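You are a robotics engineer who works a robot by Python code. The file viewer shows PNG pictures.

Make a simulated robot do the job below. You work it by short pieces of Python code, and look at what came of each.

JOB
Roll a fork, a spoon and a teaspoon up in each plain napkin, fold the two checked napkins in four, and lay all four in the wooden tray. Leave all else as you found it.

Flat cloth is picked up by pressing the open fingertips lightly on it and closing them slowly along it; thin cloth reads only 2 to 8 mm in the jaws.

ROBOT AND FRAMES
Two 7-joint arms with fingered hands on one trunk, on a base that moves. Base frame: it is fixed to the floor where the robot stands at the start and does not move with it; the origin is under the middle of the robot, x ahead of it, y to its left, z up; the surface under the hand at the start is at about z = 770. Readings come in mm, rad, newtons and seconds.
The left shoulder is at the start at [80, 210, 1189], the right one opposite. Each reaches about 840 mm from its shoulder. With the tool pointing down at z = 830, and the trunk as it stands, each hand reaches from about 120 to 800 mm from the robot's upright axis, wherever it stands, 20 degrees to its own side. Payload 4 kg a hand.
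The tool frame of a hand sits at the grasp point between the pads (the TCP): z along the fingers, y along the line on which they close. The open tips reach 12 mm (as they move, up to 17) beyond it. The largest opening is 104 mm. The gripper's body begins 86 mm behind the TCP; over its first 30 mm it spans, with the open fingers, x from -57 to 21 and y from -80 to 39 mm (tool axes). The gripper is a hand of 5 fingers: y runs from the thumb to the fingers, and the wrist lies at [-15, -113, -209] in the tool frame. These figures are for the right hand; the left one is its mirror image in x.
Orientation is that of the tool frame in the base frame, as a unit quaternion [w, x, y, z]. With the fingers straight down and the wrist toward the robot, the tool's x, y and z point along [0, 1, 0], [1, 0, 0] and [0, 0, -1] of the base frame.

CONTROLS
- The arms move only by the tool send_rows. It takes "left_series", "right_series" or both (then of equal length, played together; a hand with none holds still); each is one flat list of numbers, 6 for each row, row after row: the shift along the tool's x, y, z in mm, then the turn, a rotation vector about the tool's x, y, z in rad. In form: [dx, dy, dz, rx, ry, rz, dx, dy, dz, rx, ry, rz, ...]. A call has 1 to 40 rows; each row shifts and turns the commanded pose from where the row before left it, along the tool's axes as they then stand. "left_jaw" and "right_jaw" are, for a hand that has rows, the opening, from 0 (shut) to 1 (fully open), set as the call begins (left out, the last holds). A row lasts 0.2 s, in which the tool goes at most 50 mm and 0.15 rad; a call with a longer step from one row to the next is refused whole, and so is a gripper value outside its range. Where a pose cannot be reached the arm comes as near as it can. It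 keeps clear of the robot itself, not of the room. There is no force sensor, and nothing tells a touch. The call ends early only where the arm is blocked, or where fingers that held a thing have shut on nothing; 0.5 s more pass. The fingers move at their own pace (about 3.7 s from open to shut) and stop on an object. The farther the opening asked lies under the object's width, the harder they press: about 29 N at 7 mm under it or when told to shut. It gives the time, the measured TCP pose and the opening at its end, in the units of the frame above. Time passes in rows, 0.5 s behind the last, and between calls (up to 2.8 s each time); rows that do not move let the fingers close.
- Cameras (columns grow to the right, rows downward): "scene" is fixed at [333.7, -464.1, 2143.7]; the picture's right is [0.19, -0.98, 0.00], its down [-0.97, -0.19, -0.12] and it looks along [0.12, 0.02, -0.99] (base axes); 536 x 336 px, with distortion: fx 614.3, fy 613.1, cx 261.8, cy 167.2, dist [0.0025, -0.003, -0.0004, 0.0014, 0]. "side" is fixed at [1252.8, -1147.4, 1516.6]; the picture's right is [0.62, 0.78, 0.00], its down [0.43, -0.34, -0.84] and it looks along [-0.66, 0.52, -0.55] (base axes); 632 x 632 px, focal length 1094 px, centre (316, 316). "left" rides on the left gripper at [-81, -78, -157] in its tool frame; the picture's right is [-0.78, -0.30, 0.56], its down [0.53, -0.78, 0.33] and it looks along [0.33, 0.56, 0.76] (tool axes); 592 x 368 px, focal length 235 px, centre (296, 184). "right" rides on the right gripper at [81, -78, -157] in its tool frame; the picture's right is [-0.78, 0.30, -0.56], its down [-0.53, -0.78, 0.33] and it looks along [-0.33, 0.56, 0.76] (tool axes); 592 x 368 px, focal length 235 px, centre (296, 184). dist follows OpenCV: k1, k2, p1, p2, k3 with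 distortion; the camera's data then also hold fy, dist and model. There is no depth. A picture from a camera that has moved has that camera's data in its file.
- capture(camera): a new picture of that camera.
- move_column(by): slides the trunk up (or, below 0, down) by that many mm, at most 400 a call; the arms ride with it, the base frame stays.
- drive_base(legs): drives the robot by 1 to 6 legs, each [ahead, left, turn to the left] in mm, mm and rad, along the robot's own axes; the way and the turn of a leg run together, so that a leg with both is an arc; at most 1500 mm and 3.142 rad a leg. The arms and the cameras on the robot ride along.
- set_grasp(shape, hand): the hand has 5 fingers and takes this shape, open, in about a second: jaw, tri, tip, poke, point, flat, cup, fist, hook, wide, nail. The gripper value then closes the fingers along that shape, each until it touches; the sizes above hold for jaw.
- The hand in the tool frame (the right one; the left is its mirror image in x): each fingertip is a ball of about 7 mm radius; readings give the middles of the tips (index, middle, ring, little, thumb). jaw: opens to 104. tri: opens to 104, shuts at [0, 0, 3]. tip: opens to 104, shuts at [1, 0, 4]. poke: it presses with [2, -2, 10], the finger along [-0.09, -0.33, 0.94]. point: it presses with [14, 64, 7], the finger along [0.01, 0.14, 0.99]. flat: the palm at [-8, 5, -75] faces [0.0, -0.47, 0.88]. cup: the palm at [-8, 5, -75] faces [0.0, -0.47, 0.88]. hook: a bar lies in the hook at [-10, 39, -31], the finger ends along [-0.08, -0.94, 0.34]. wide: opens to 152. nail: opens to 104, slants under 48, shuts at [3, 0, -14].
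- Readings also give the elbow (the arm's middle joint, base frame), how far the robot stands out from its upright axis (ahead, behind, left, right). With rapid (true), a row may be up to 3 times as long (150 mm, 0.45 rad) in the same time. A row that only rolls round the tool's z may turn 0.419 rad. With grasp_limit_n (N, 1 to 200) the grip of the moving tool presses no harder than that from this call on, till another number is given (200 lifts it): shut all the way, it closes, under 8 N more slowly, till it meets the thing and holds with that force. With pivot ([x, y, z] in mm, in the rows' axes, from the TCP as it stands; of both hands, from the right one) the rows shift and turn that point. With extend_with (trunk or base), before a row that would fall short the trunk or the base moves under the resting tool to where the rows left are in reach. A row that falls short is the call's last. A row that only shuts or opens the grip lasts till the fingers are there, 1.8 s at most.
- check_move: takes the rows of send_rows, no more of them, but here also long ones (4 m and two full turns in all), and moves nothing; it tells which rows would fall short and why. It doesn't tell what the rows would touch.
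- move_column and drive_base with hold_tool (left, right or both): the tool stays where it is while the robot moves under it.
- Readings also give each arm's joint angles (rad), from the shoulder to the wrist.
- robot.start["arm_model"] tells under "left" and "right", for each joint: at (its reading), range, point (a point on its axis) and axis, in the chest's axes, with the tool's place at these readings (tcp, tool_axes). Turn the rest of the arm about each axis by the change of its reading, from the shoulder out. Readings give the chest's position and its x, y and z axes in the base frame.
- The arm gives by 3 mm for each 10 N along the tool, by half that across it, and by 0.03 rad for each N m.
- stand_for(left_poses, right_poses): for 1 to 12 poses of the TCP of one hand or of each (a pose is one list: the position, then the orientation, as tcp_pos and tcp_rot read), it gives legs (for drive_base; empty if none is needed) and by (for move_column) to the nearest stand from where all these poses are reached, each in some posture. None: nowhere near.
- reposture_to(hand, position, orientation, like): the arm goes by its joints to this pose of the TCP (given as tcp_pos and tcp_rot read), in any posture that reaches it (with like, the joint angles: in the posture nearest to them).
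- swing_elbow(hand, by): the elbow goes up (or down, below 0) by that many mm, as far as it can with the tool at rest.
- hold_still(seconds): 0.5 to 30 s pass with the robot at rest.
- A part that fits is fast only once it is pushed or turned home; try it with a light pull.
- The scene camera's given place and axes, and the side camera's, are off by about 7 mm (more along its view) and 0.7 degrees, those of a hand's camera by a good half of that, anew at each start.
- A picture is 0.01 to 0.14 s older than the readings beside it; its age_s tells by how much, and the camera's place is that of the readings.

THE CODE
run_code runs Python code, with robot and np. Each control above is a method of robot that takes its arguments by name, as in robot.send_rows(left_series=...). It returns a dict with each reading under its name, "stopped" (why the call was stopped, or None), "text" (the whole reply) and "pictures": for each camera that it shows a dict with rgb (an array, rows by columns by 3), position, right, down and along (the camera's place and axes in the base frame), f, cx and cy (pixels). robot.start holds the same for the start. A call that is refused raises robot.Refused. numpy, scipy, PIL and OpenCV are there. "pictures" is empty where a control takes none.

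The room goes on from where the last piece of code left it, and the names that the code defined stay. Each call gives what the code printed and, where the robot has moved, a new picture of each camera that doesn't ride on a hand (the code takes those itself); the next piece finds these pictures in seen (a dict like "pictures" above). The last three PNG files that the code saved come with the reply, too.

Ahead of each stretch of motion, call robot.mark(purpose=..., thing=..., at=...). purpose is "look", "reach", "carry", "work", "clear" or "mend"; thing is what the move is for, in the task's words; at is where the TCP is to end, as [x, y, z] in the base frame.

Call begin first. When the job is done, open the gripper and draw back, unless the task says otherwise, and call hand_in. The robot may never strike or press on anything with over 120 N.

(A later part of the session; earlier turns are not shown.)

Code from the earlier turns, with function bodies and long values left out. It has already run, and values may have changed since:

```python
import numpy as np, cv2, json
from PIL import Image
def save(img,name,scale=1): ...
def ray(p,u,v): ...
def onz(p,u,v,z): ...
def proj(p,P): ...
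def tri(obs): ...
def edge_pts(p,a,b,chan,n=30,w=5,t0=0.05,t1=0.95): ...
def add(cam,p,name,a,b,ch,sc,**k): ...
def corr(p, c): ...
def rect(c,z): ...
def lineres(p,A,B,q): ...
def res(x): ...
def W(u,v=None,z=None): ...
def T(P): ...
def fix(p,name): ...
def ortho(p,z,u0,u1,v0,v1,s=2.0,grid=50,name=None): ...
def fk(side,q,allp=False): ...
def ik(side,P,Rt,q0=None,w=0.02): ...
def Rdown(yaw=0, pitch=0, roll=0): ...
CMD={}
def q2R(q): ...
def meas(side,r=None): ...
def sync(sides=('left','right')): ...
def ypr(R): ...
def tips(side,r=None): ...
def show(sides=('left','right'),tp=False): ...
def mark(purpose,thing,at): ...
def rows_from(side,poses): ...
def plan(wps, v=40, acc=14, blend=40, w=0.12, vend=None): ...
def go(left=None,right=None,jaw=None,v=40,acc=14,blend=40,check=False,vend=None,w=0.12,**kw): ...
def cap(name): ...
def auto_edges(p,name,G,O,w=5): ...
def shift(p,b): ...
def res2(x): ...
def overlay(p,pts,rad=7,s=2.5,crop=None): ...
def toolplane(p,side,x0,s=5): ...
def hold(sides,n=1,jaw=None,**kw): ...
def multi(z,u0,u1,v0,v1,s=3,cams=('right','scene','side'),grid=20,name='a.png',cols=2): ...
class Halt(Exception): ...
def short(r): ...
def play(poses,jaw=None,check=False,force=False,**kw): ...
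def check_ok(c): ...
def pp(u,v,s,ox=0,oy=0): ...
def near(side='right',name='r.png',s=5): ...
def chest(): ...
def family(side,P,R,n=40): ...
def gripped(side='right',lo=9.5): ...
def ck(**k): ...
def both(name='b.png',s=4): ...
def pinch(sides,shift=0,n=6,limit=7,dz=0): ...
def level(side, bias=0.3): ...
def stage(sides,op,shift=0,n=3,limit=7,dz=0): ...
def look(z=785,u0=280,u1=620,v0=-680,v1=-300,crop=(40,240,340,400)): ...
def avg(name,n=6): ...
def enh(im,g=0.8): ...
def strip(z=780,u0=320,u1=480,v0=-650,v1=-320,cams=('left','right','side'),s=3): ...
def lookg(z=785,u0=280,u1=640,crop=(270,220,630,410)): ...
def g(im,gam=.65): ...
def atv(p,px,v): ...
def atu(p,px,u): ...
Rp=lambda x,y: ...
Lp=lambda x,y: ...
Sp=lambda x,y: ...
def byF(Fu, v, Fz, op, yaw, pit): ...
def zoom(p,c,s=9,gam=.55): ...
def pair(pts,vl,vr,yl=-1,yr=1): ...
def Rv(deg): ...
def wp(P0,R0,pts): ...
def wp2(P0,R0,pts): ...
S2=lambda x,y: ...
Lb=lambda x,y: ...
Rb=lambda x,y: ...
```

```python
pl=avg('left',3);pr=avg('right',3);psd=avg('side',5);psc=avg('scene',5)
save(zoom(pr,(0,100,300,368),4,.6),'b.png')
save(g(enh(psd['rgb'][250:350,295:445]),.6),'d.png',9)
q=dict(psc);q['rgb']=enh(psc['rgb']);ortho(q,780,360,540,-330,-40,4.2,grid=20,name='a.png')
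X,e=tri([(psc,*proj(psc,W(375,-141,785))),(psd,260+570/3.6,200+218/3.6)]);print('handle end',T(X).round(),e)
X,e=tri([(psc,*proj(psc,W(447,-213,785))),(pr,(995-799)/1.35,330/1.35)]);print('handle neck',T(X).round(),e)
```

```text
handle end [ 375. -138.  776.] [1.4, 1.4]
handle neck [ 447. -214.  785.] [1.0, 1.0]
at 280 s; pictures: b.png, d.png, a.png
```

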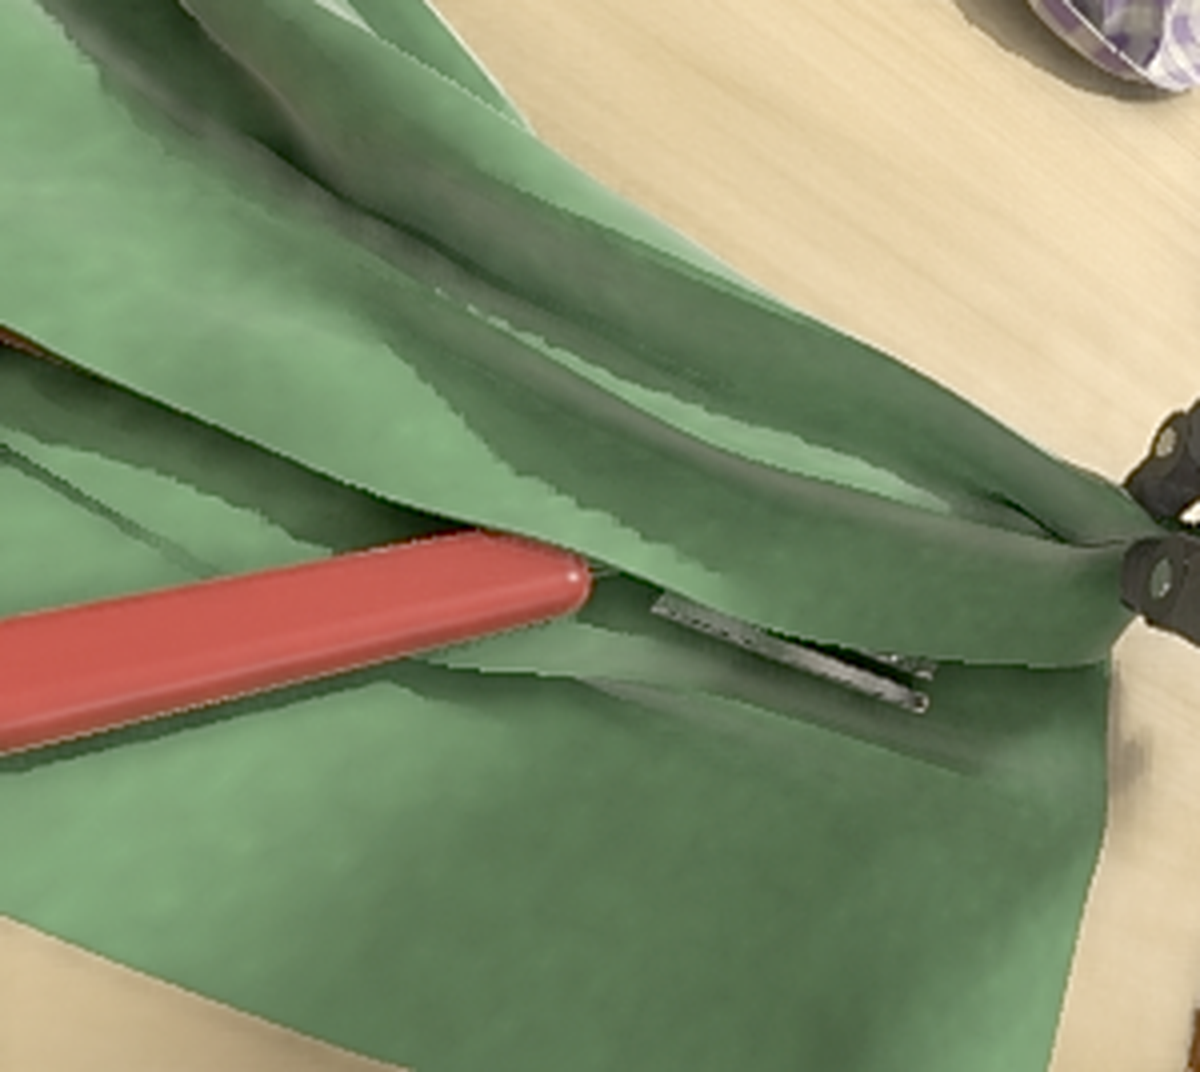

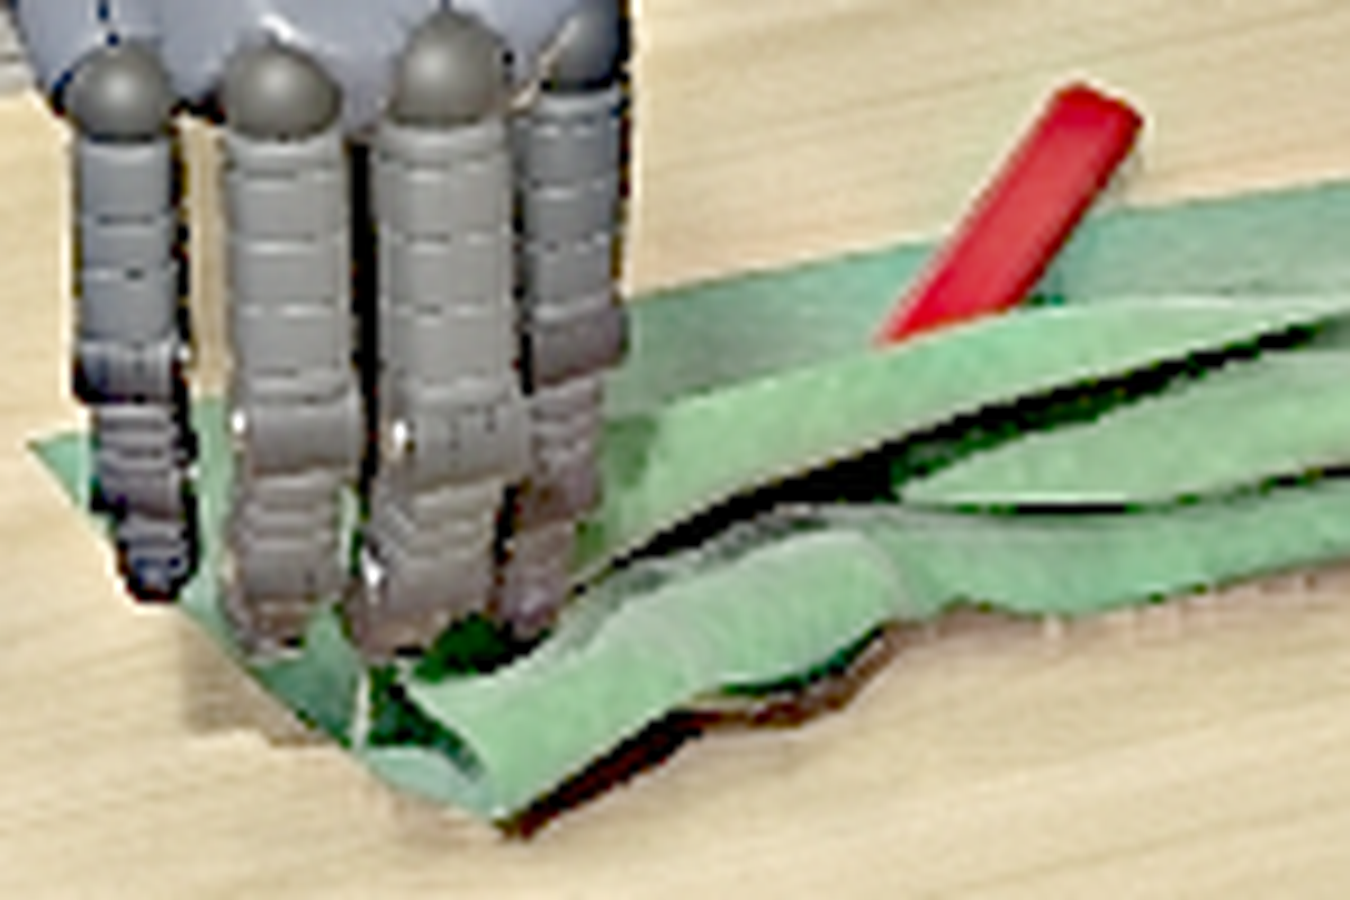

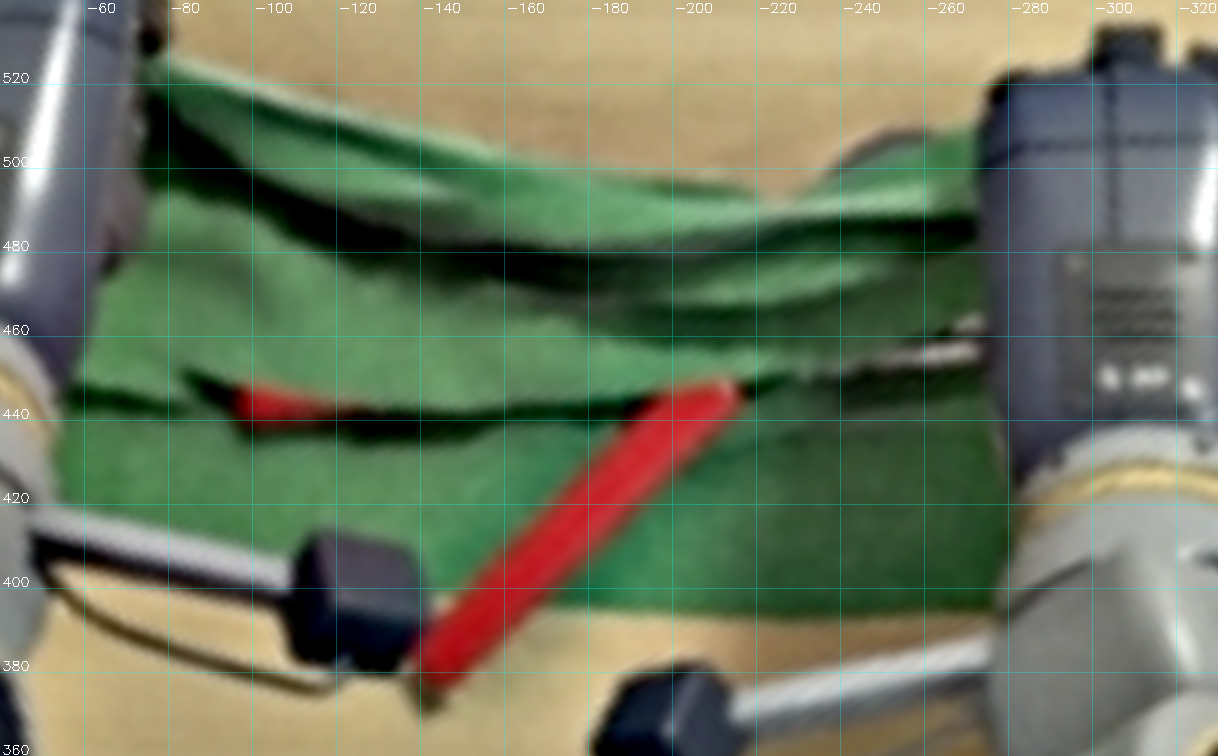

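```python
def byT(Th,op,R):
    return (np.array(Th,float)+R[:,1]*(op/2+8)-R[:,2]*3,R)
mark('mend','spoon',(405,-157,815))
P0,R_=CMD['left']
play({'left':[(P0+np.array([2*f,0,5*f]),R_) for f in np.arange(1,5)/4]},jaw={'left':36})
Rl=Rdown(-30,-20)
a=dict(left=[((520,-78,842),Rdown(-8,-14)),byT((400,-128,822),36,Rl),byT((383,-146,803),36,Rl)])
print(ck(**a,v=22,acc=8,blend=20,w=0.1,vend=5))
go(**a,v=22,acc=8,blend=20,w=0.1,vend=5)
show(['left','right'],True)
pl=avg('left',3);pr=avg('right',3)
Image.fromarray(np.hstack([ortho(p,780,340,480,-240,-100,5,grid=10) for p in (pl,pr)])).save('a.png')
save(np.hstack([pl['rgb'],pr['rgb']]),'b.png',1.35)
```

```text
(11, ['every row is in reach'])
t 283.7 stopped None chest [  22. -320. 1189.]
  left [ 402.7 -157.2  814. ] [-29.7 -20.1   0. ] err [-0.6  0.5 -0.7] [ 0.3 -0.1  0. ] open 35.2 q [ 0.16 -0.39  0.12  2.07  0.82 -1.02 -0.98]
    tool tips [[-5.5, 24.7, 4.0], [10.8, 25.3, 3.8], [26.4, 25.7, 0.3], [42.1, 28.5, -13.0], [0.5, -25.8, 3.2]]
    tips [[421.3, -174.1, 818.7], [429.8, -160.2, 819.1], [436.8, -146.3, 822.6], [442.9, -131.7, 836.0], [382.9, -145.3, 802.1]]
  right [ 498.5 -300.3  807.5] [  2.1 -12.    0.3] err [ 0.5 -0.3 -0.5] [0.1 0.  0.3] open 0.0 q [-0.32  0.2  -0.44  1.66 -0.5  -1.2   0.78]
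    tool tips [[7.4, 3.9, 4.4], [-11.2, 0.9, 5.2], [-28.0, 0.2, -0.3], [-43.3, 2.1, -12.6], [-0.3, -9.9, 3.4]]
    tips [[502.9, -292.7, 804.0], [500.9, -311.3, 802.6], [499.7, -328.2, 807.7], [499.6, -343.6, 820.1], [489.5, -300.9, 802.1]]
at 284 s; pictures: scene, side, a.png, b.png
```

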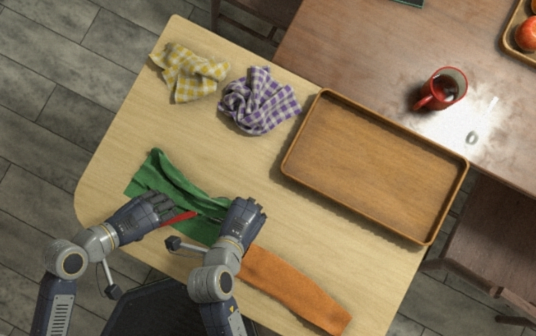

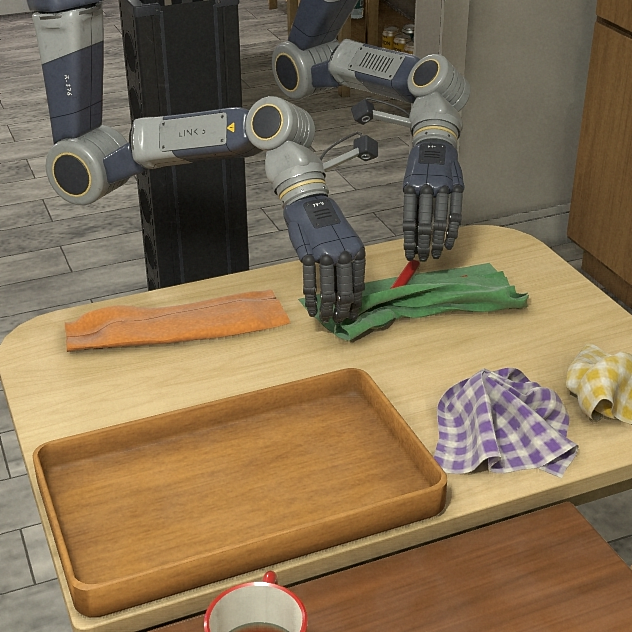

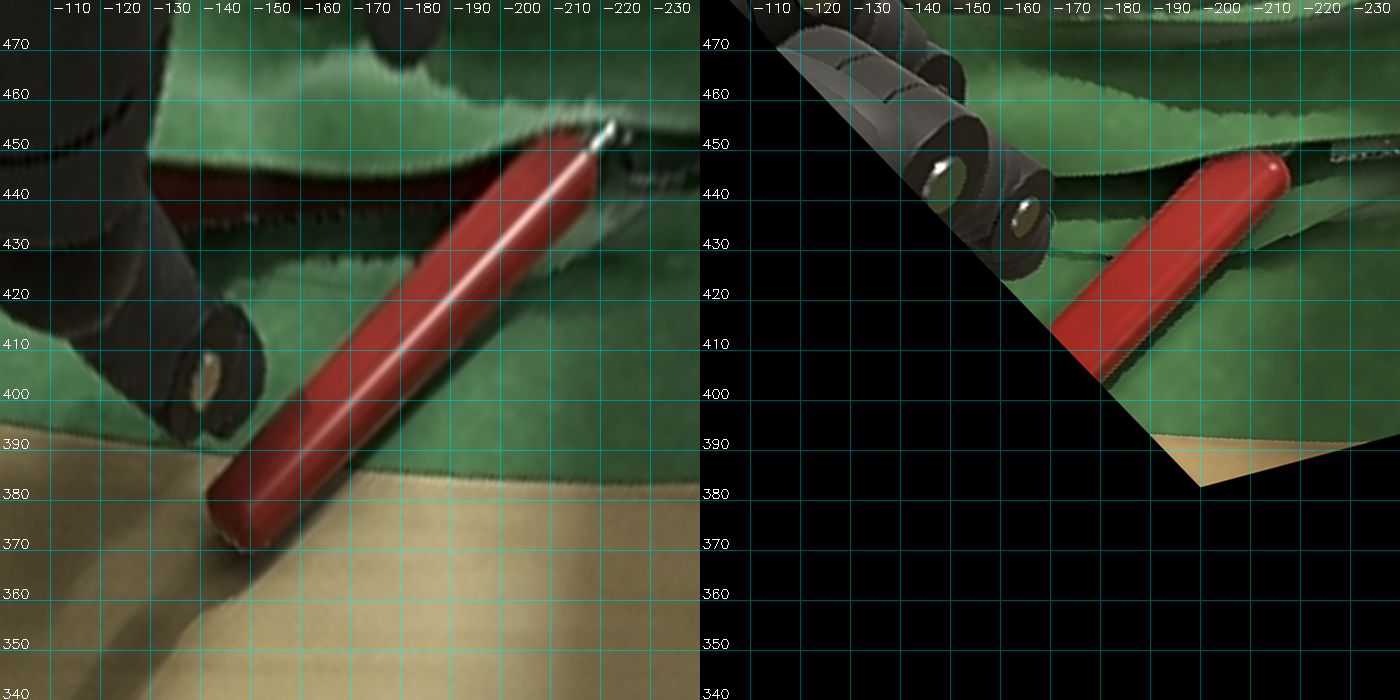

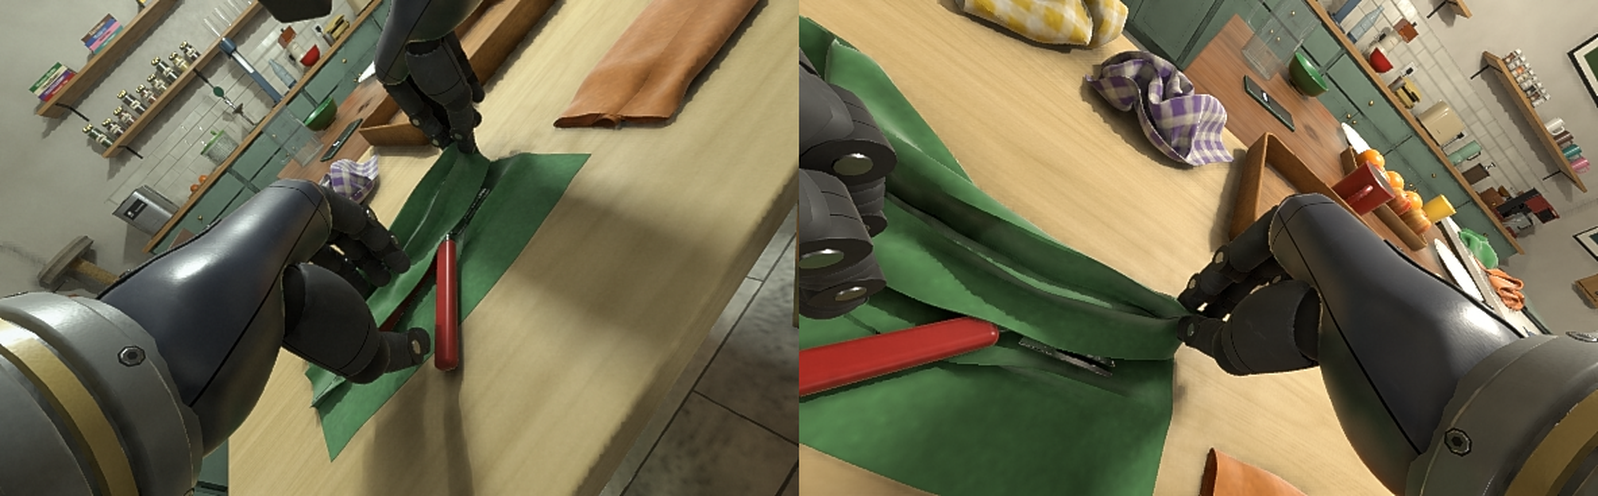

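```python
mark('mend','spoon',(372,-128,798))
go(left=[byT((384.5,-149,786.6),36,Rl)],v=6,acc=4,vend=2.5)
show(['left'],True)
go(left=[byT((353,-116.5,786.4),36,Rl)],v=6,acc=3,vend=3)
show(['left','right'],True)
lookg(u0=280,u1=560,crop=(260,200,600,370))
```

```text
t 284.7 stopped None chest [  21. -321. 1189.]
  left [ 403.8 -159.9  800.9] [-29.6 -20.3  -0. ] err [-1.   0.8  2.6] [ 0.4 -0.3 -0. ] open 35.5 q [ 0.16 -0.39  0.1   2.03  0.83 -0.97 -1.01]
    tool tips [[-5.5, 24.7, 4.0], [10.8, 25.3, 3.8], [26.4, 25.7, 0.3], [42.1, 28.5, -13.0], [0.4, -24.8, 3.0]]
    tips [[422.4, -176.8, 805.7], [430.9, -162.9, 806.1], [437.9, -148.9, 809.5], [444.0, -134.3, 823.0], [384.7, -148.6, 789.5]]
t 287.0 stopped None chest [  22. -320. 1189.]
  left [ 373.  -127.5  797.2] [-29.6 -20.2   0. ] err [-0.2  0.7 -0.9] [ 0.4 -0.2  0. ] open 35.3 q [ 0.18 -0.47  0.25  2.05  1.   -1.05 -1.17]
    tool tips [[-5.5, 24.7, 4.0], [10.8, 25.3, 3.8], [26.4, 25.7, 0.3], [42.1, 28.5, -13.0], [0.0, -26.9, 3.4]]
    tips [[391.7, -144.4, 802.0], [400.2, -130.5, 802.4], [407.2, -116.5, 805.8], [413.2, -101.9, 819.2], [352.1, -115.6, 784.7]]
  right [ 498.6 -300.3  807.3] [  2.1 -12.    0.3] err [ 0.6 -0.3 -0.7] [0.1 0.  0.3] open 0.0 q [-0.32  0.2  -0.44  1.66 -0.49 -1.2   0.78]
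    tool tips [[7.4, 3.9, 4.4], [-11.2, 0.9, 5.2], [-28.0, 0.2, -0.3], [-43.3, 2.1, -12.6], [-0.3, -9.9, 3.4]]
    tips [[503.0, -292.7, 803.8], [501.0, -311.4, 802.4], [499.8, -328.3, 807.5], [499.7, -343.7, 819.9], [489.6, -300.9, 801.9]]
at 287 s; pictures: scene, side, a.png, d.png, b.png
```

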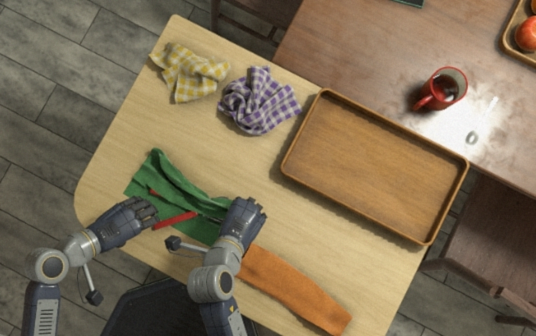

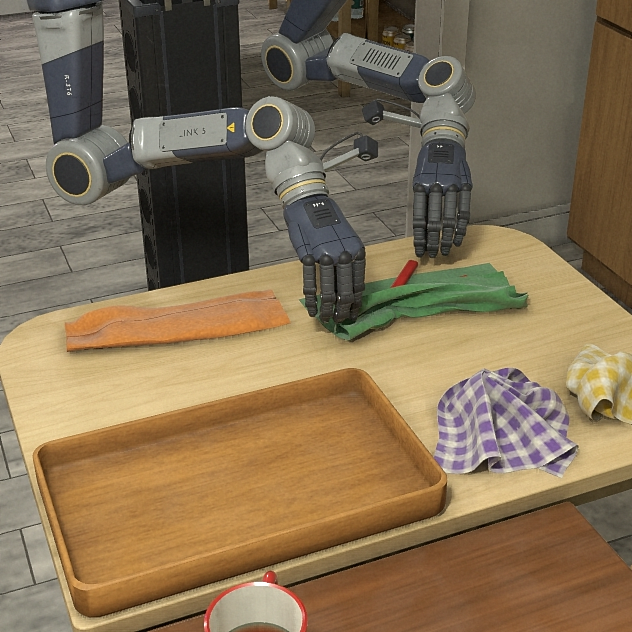

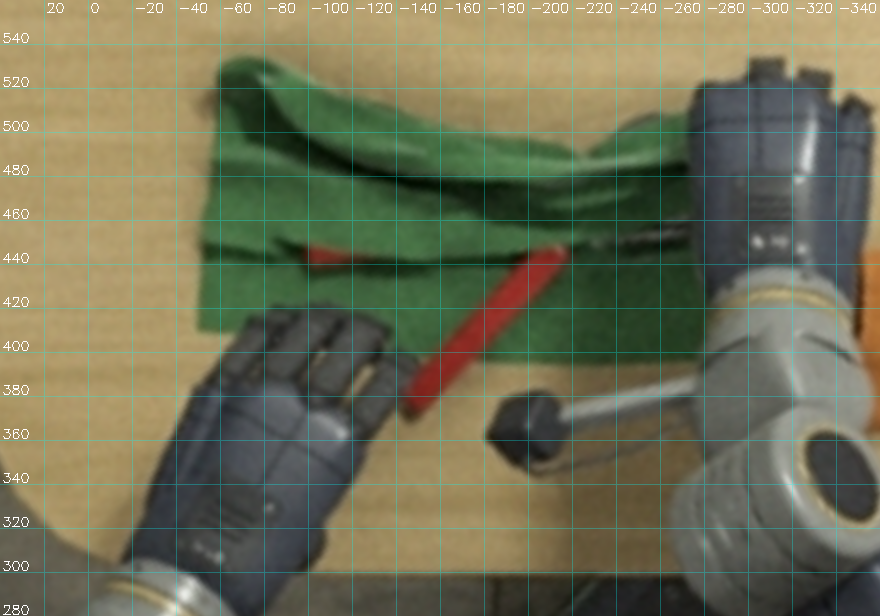

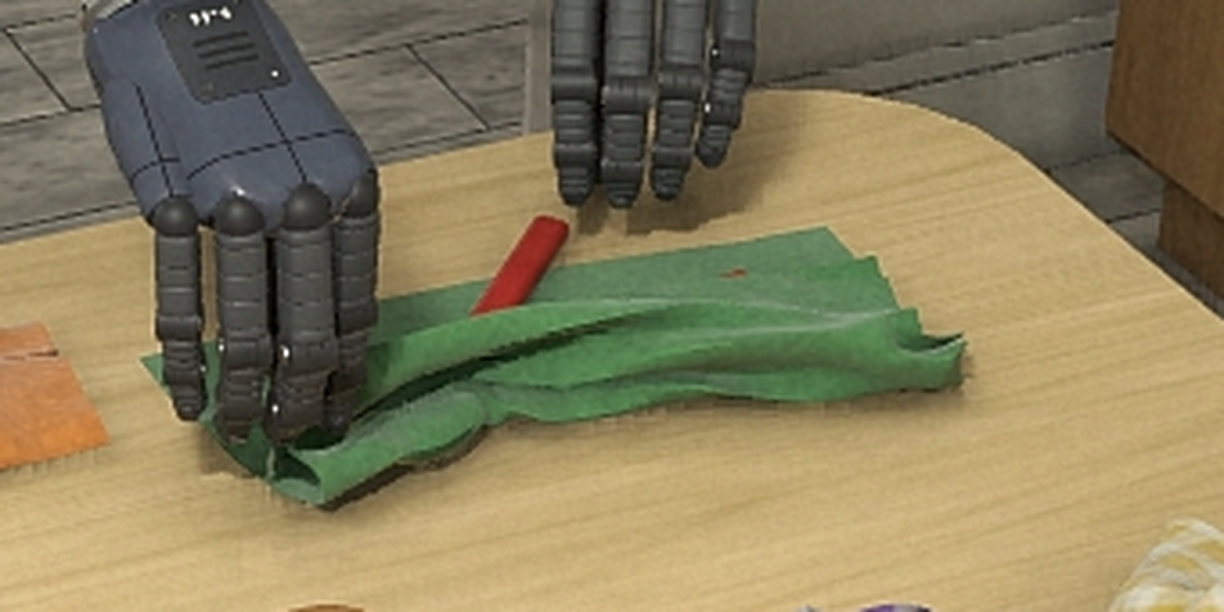

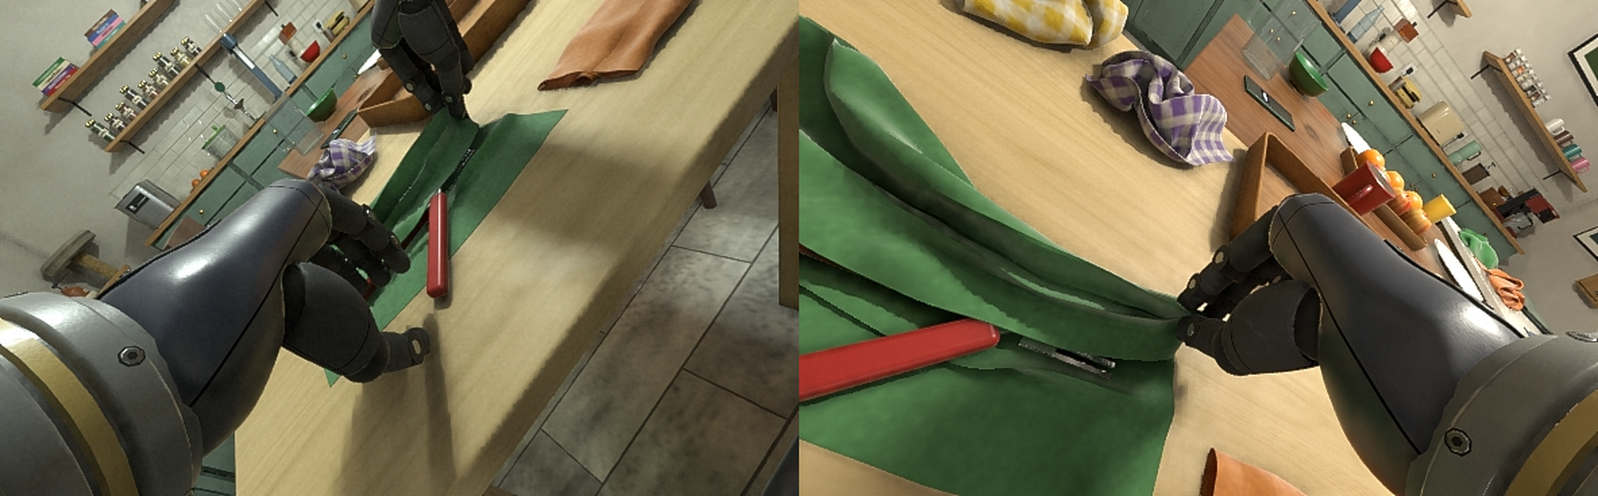

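```python
pl=avg('left',3);pr=avg('right',3);psc=avg('scene',4)
q=dict(psc);q['rgb']=enh(psc['rgb'])
Image.fromarray(np.hstack([ortho(p,780,350,480,-240,-110,4,grid=10) for p in (pl,pr,q)])).save('a.png')
for yr in (2,25):
  for yaw,P in ((-134,(392,-164,783)),(46,(392,-164,783)),(20,(392,-164,783))):
    a=dict(left=[((385,-130,830),Rdown((yaw-30)/2,-8)),((P[0],P[1],815),Rdown(yaw,-2)),(P,None)],right=[((498,-300,808),Rdown((yr+2)/2,-12)),((498,-300,808),Rdown(yr,-12)),((498,-300,808),None)])
    print(yr,yaw,ck(**a,v=25,acc=8,blend=15,w=0.14,vend=4))
```

```text
2 -134 (19, ['every row is in reach'])
2 46 (15, ['every row is in reach'])
2 20 (12, ['every row is in reach'])
25 -134 (19, ['every row is in reach'])
25 46 (15, ['every row is in reach'])
25 20 (12, ['every row is in reach'])
at 287 s; pictures: scene, side, a.png
```

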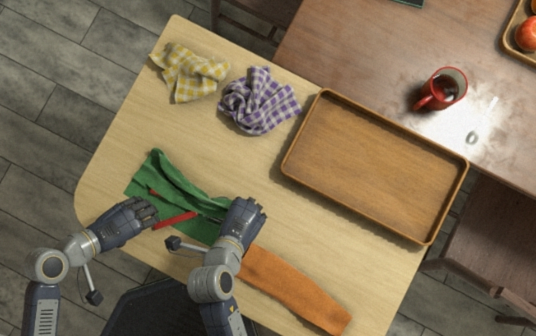

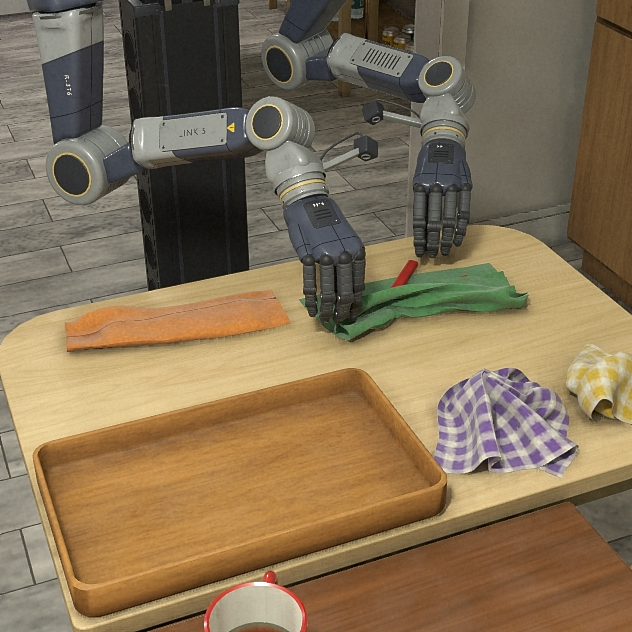

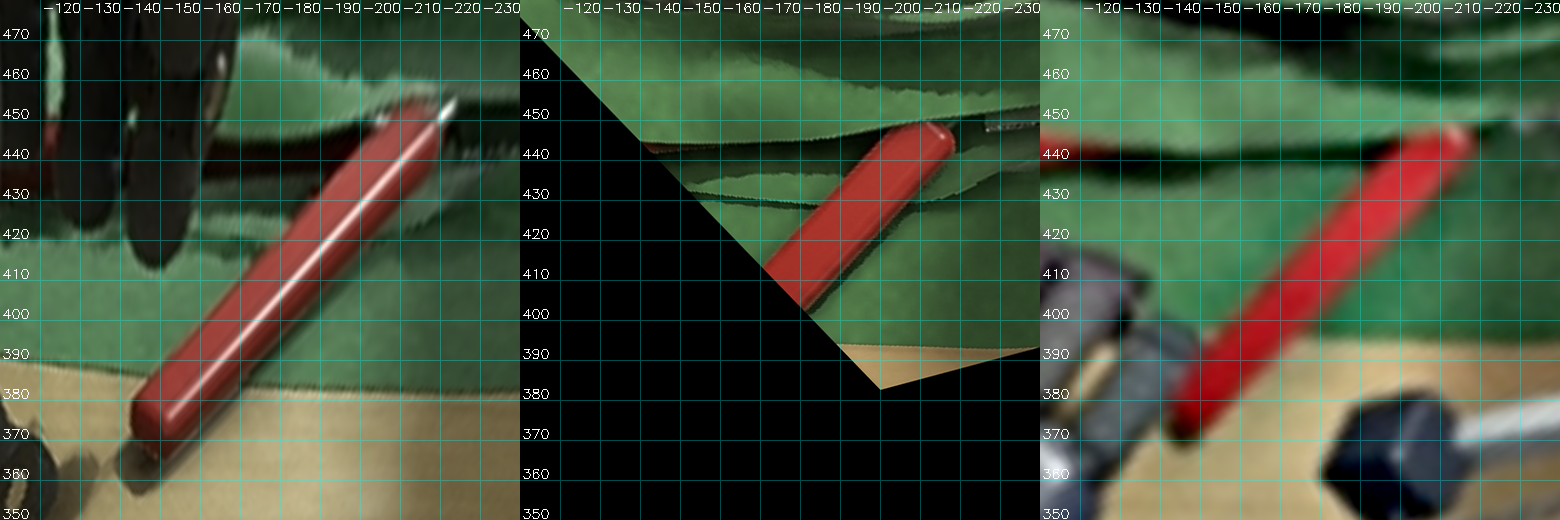

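```python
mark('mend','spoon',(409,-178,800))
Rs=Rdown(-132,-2)
a=dict(left=[((372,-125,830),Rdown(-62,-10)),((395,-160,826),Rdown(-115,-3)),((409,-178.5,801),Rs)],right=[((498,-300,808),Rdown(14,-12)),((498,-300,808),Rdown(24,-12)),((498,-300,808),None)])
print(ck(left=a['left']+[((409,-178.5,784),None),((360,-134,790),None),((415,-140,800),Rdown(-180,-2)),((415,-140,784),None)],v=25,acc=8,blend=15,w=0.14,vend=4))
go(**a,jaw={'left':28},v=25,acc=8,blend=15,w=0.14,vend=5)
show(['left','right'],True)
pl=avg('left',3);pr=avg('right',3)
Image.fromarray(np.hstack([ortho(p,784,350,480,-240,-110,5,grid=10) for p in (pl,pr)])).save('a.png')
save(np.hstack([pl['rgb'],pr['rgb']]),'b.png',1.35)
```

```text
(27, ['every row is in reach'])
t 291.0 stopped None chest [  23. -320. 1189.]
  left [ 408.5 -177.9  800.4] [-131.9   -1.5   -0.2] err [-0.5  0.6 -0.6] [ 0.1  0.5 -0.2] open 28.8 q [ 0.69  0.69 -1.11  1.37  1.28 -1.89 -1.76]
    tool tips [[-6.0, 20.5, 4.1], [10.8, 21.1, 4.1], [27.2, 22.2, -0.3], [42.2, 24.0, -13.2], [0.4, -22.4, 3.2]]
    tips [[390.3, -189.2, 796.9], [402.4, -200.9, 796.8], [413.9, -212.6, 801.2], [424.2, -223.7, 814.1], [423.7, -161.6, 796.6]]
  right [ 498.2 -299.7  807.5] [ 24.3 -12.    0.1] err [ 0.2  0.3 -0.5] [0.3 0.  0.1] open 0.0 q [-0.17  0.13 -0.39  1.72 -0.09 -1.    0.18]
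    tool tips [[7.4, 3.9, 4.4], [-11.2, 0.9, 5.2], [-28.0, 0.2, -0.3], [-43.3, 2.1, -12.6], [0.4, -8.1, 4.7]]
    tips [[499.5, -291.0, 804.0], [504.6, -309.1, 802.6], [509.8, -325.2, 807.8], [515.5, -339.4, 820.2], [491.7, -302.2, 801.2]]
at 291 s; pictures: scene, side, a.png, b.png
```

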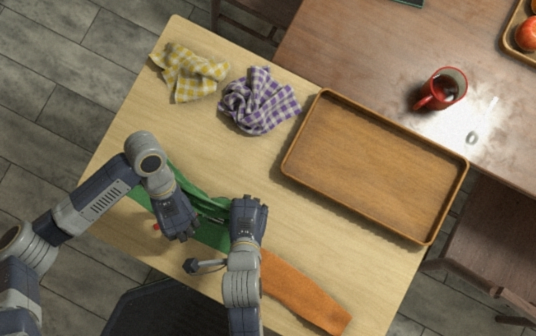

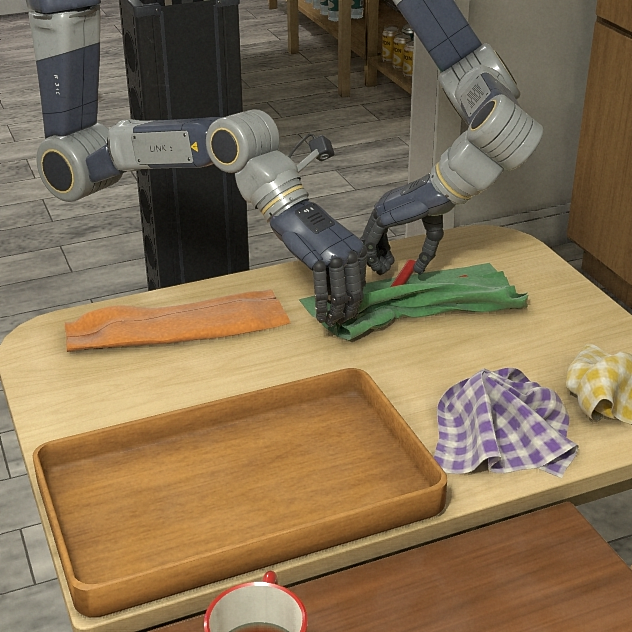

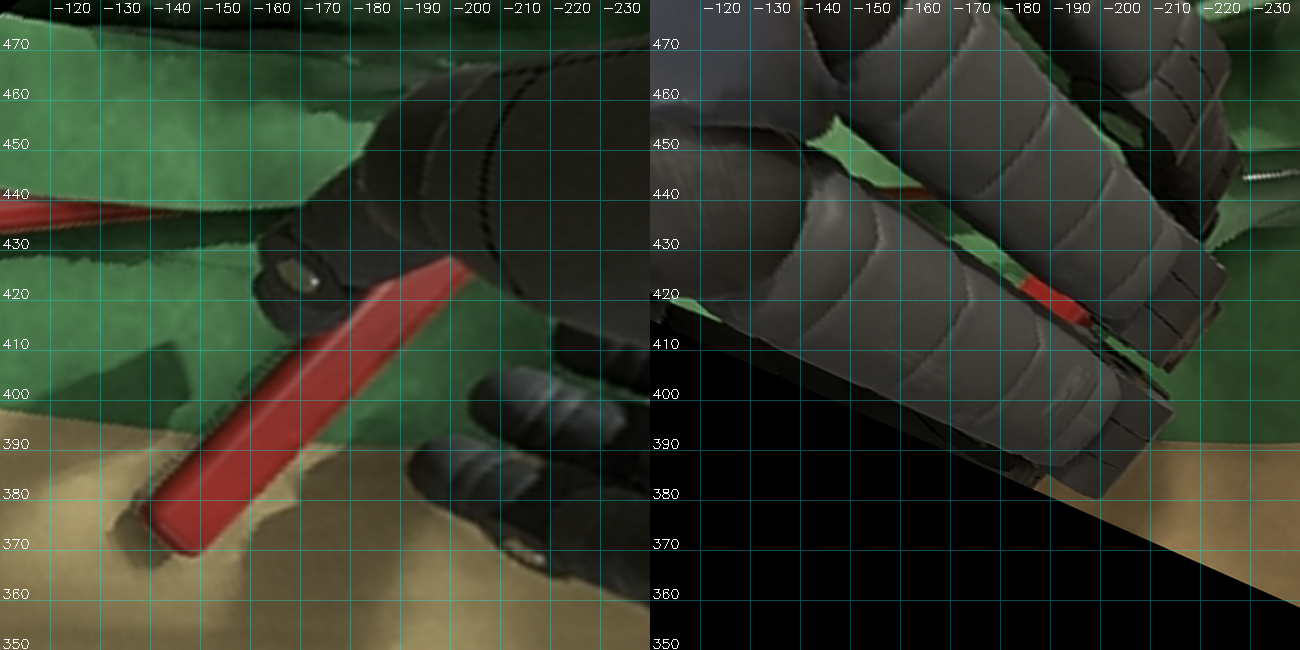

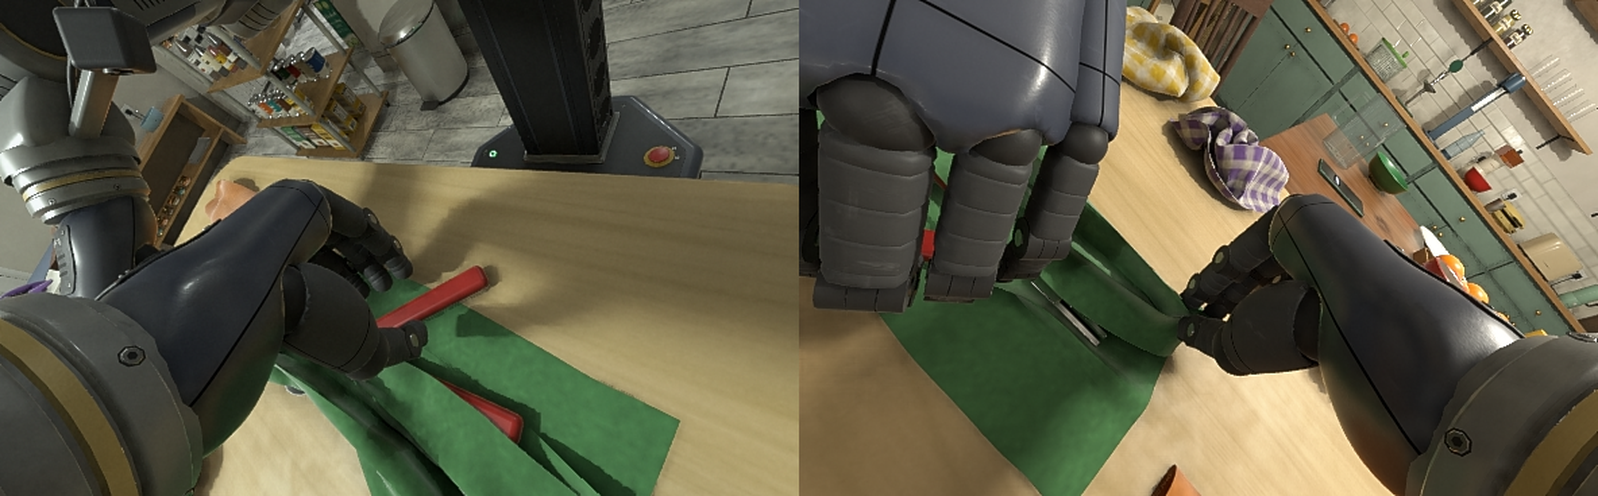

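```python
mark('mend','spoon',(409,-178,784))
go(left=[((409,-178.5,784.3),Rdown(-132,-1))],v=7,acc=4,vend=3)
hold(['left'],5,jaw={'left':5},grasp_limit_n=12)
show(['left'],True)
mark('mend','spoon',(380,-152,786))
go(left=[((379,-151.5,786),None)],v=6,acc=3,vend=3)
show(['left','right'],False)
lookg(u0=280,u1=560,crop=(260,200,600,370))
```

```text
t 293.8 stopped None chest [  23. -320. 1189.]
  left [ 408.6 -177.9  783.6] [-131.8   -0.9    0.1] err [-0.4  0.6 -0.7] [0.2 0.1 0.1] open 12.8 q [ 0.72  0.71 -1.2   1.35  1.3  -1.81 -1.78]
    tool tips [[-6.3, 12.5, 3.9], [10.8, 12.9, 3.9], [27.5, 11.6, 0.3], [43.2, 10.7, -11.3], [-0.6, -13.5, 2.0]]
    tips [[395.6, -183.0, 779.9], [408.0, -194.7, 779.9], [421.4, -204.8, 783.5], [433.8, -214.5, 795.1], [417.2, -167.4, 781.4]]
t 296.0 stopped None chest [  22. -320. 1189.]
  left [ 378.9 -151.3  785.3] [-131.9   -0.8    0.3] err [-0.1  0.2 -0.7] [0.1 0.2 0.3] open 12.8 q [ 0.93  0.73 -1.38  1.48  1.36 -1.79 -1.78]
  right [ 497.9 -299.4  807.4] [ 24.3 -12.    0.1] err [-0.1  0.6 -0.6] [0.3 0.  0.1] open 0.0 q [-0.17  0.13 -0.39  1.72 -0.09 -1.    0.18]
at 296 s; pictures: scene, side, a.png, d.png, b.png
```

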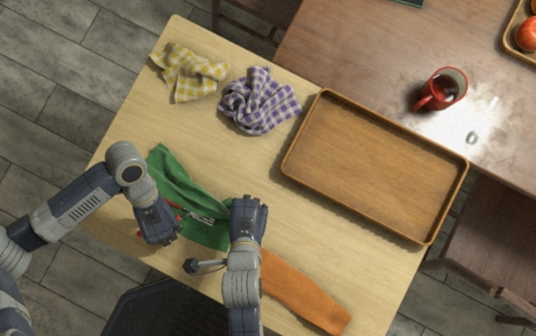

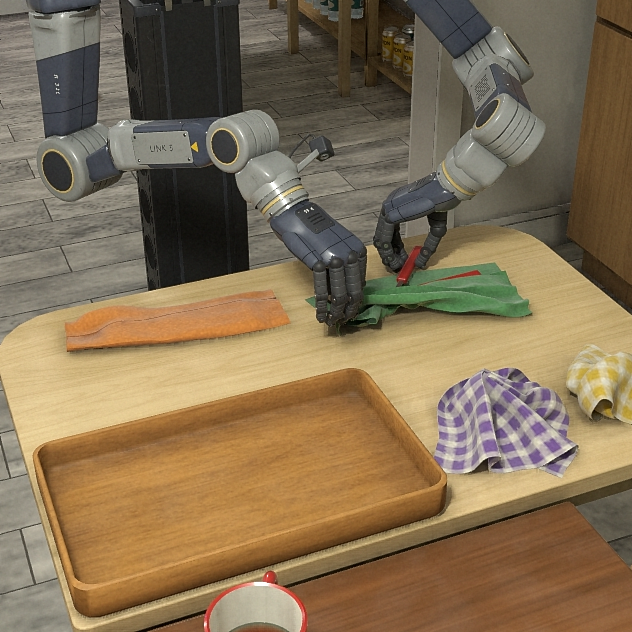

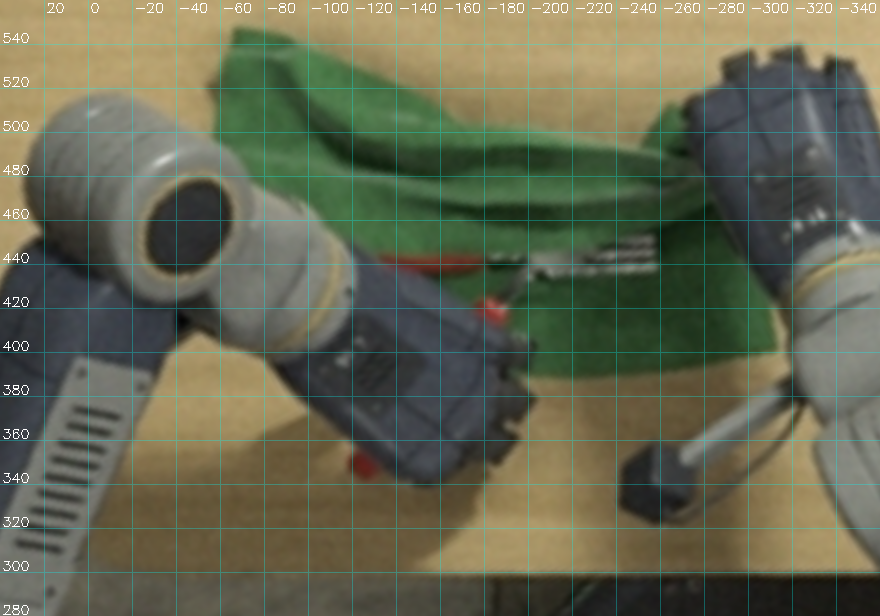

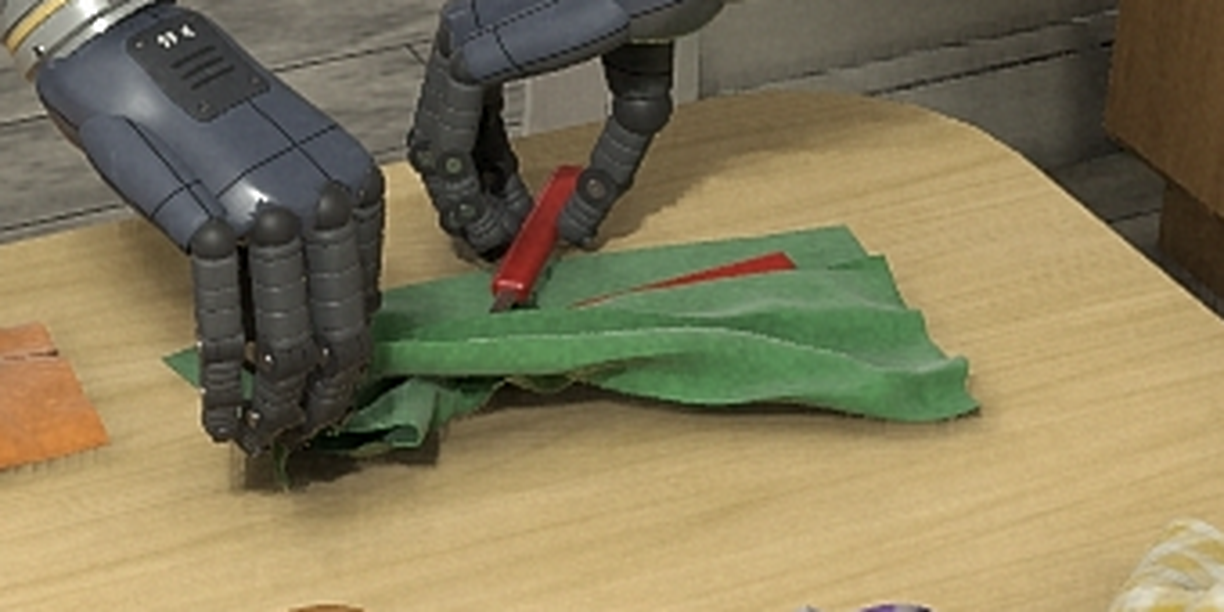

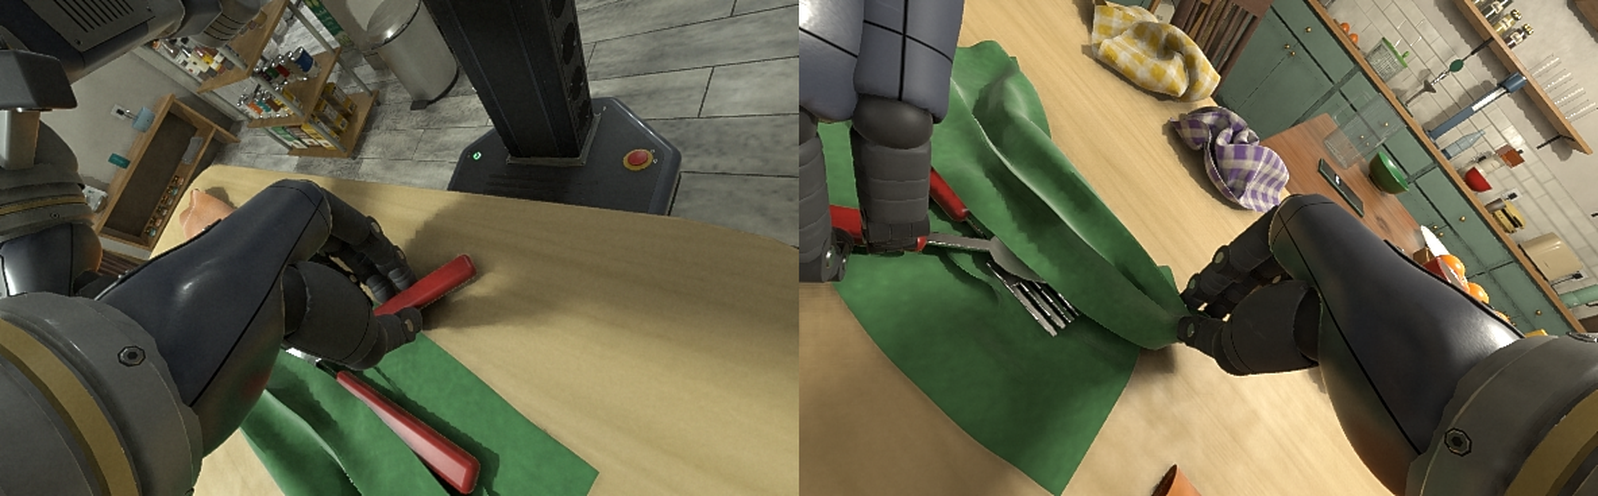

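```python
pl=avg('left',3);pr=avg('right',4);psd=avg('side',6)
save(zoom(pr,(60,110,320,290),5,.55),'b.png')
save(g(enh(psd['rgb'][265:345,320:450]),.55),'d.png',10)
```

```text
at 296 s; pictures: b.png, d.png
```

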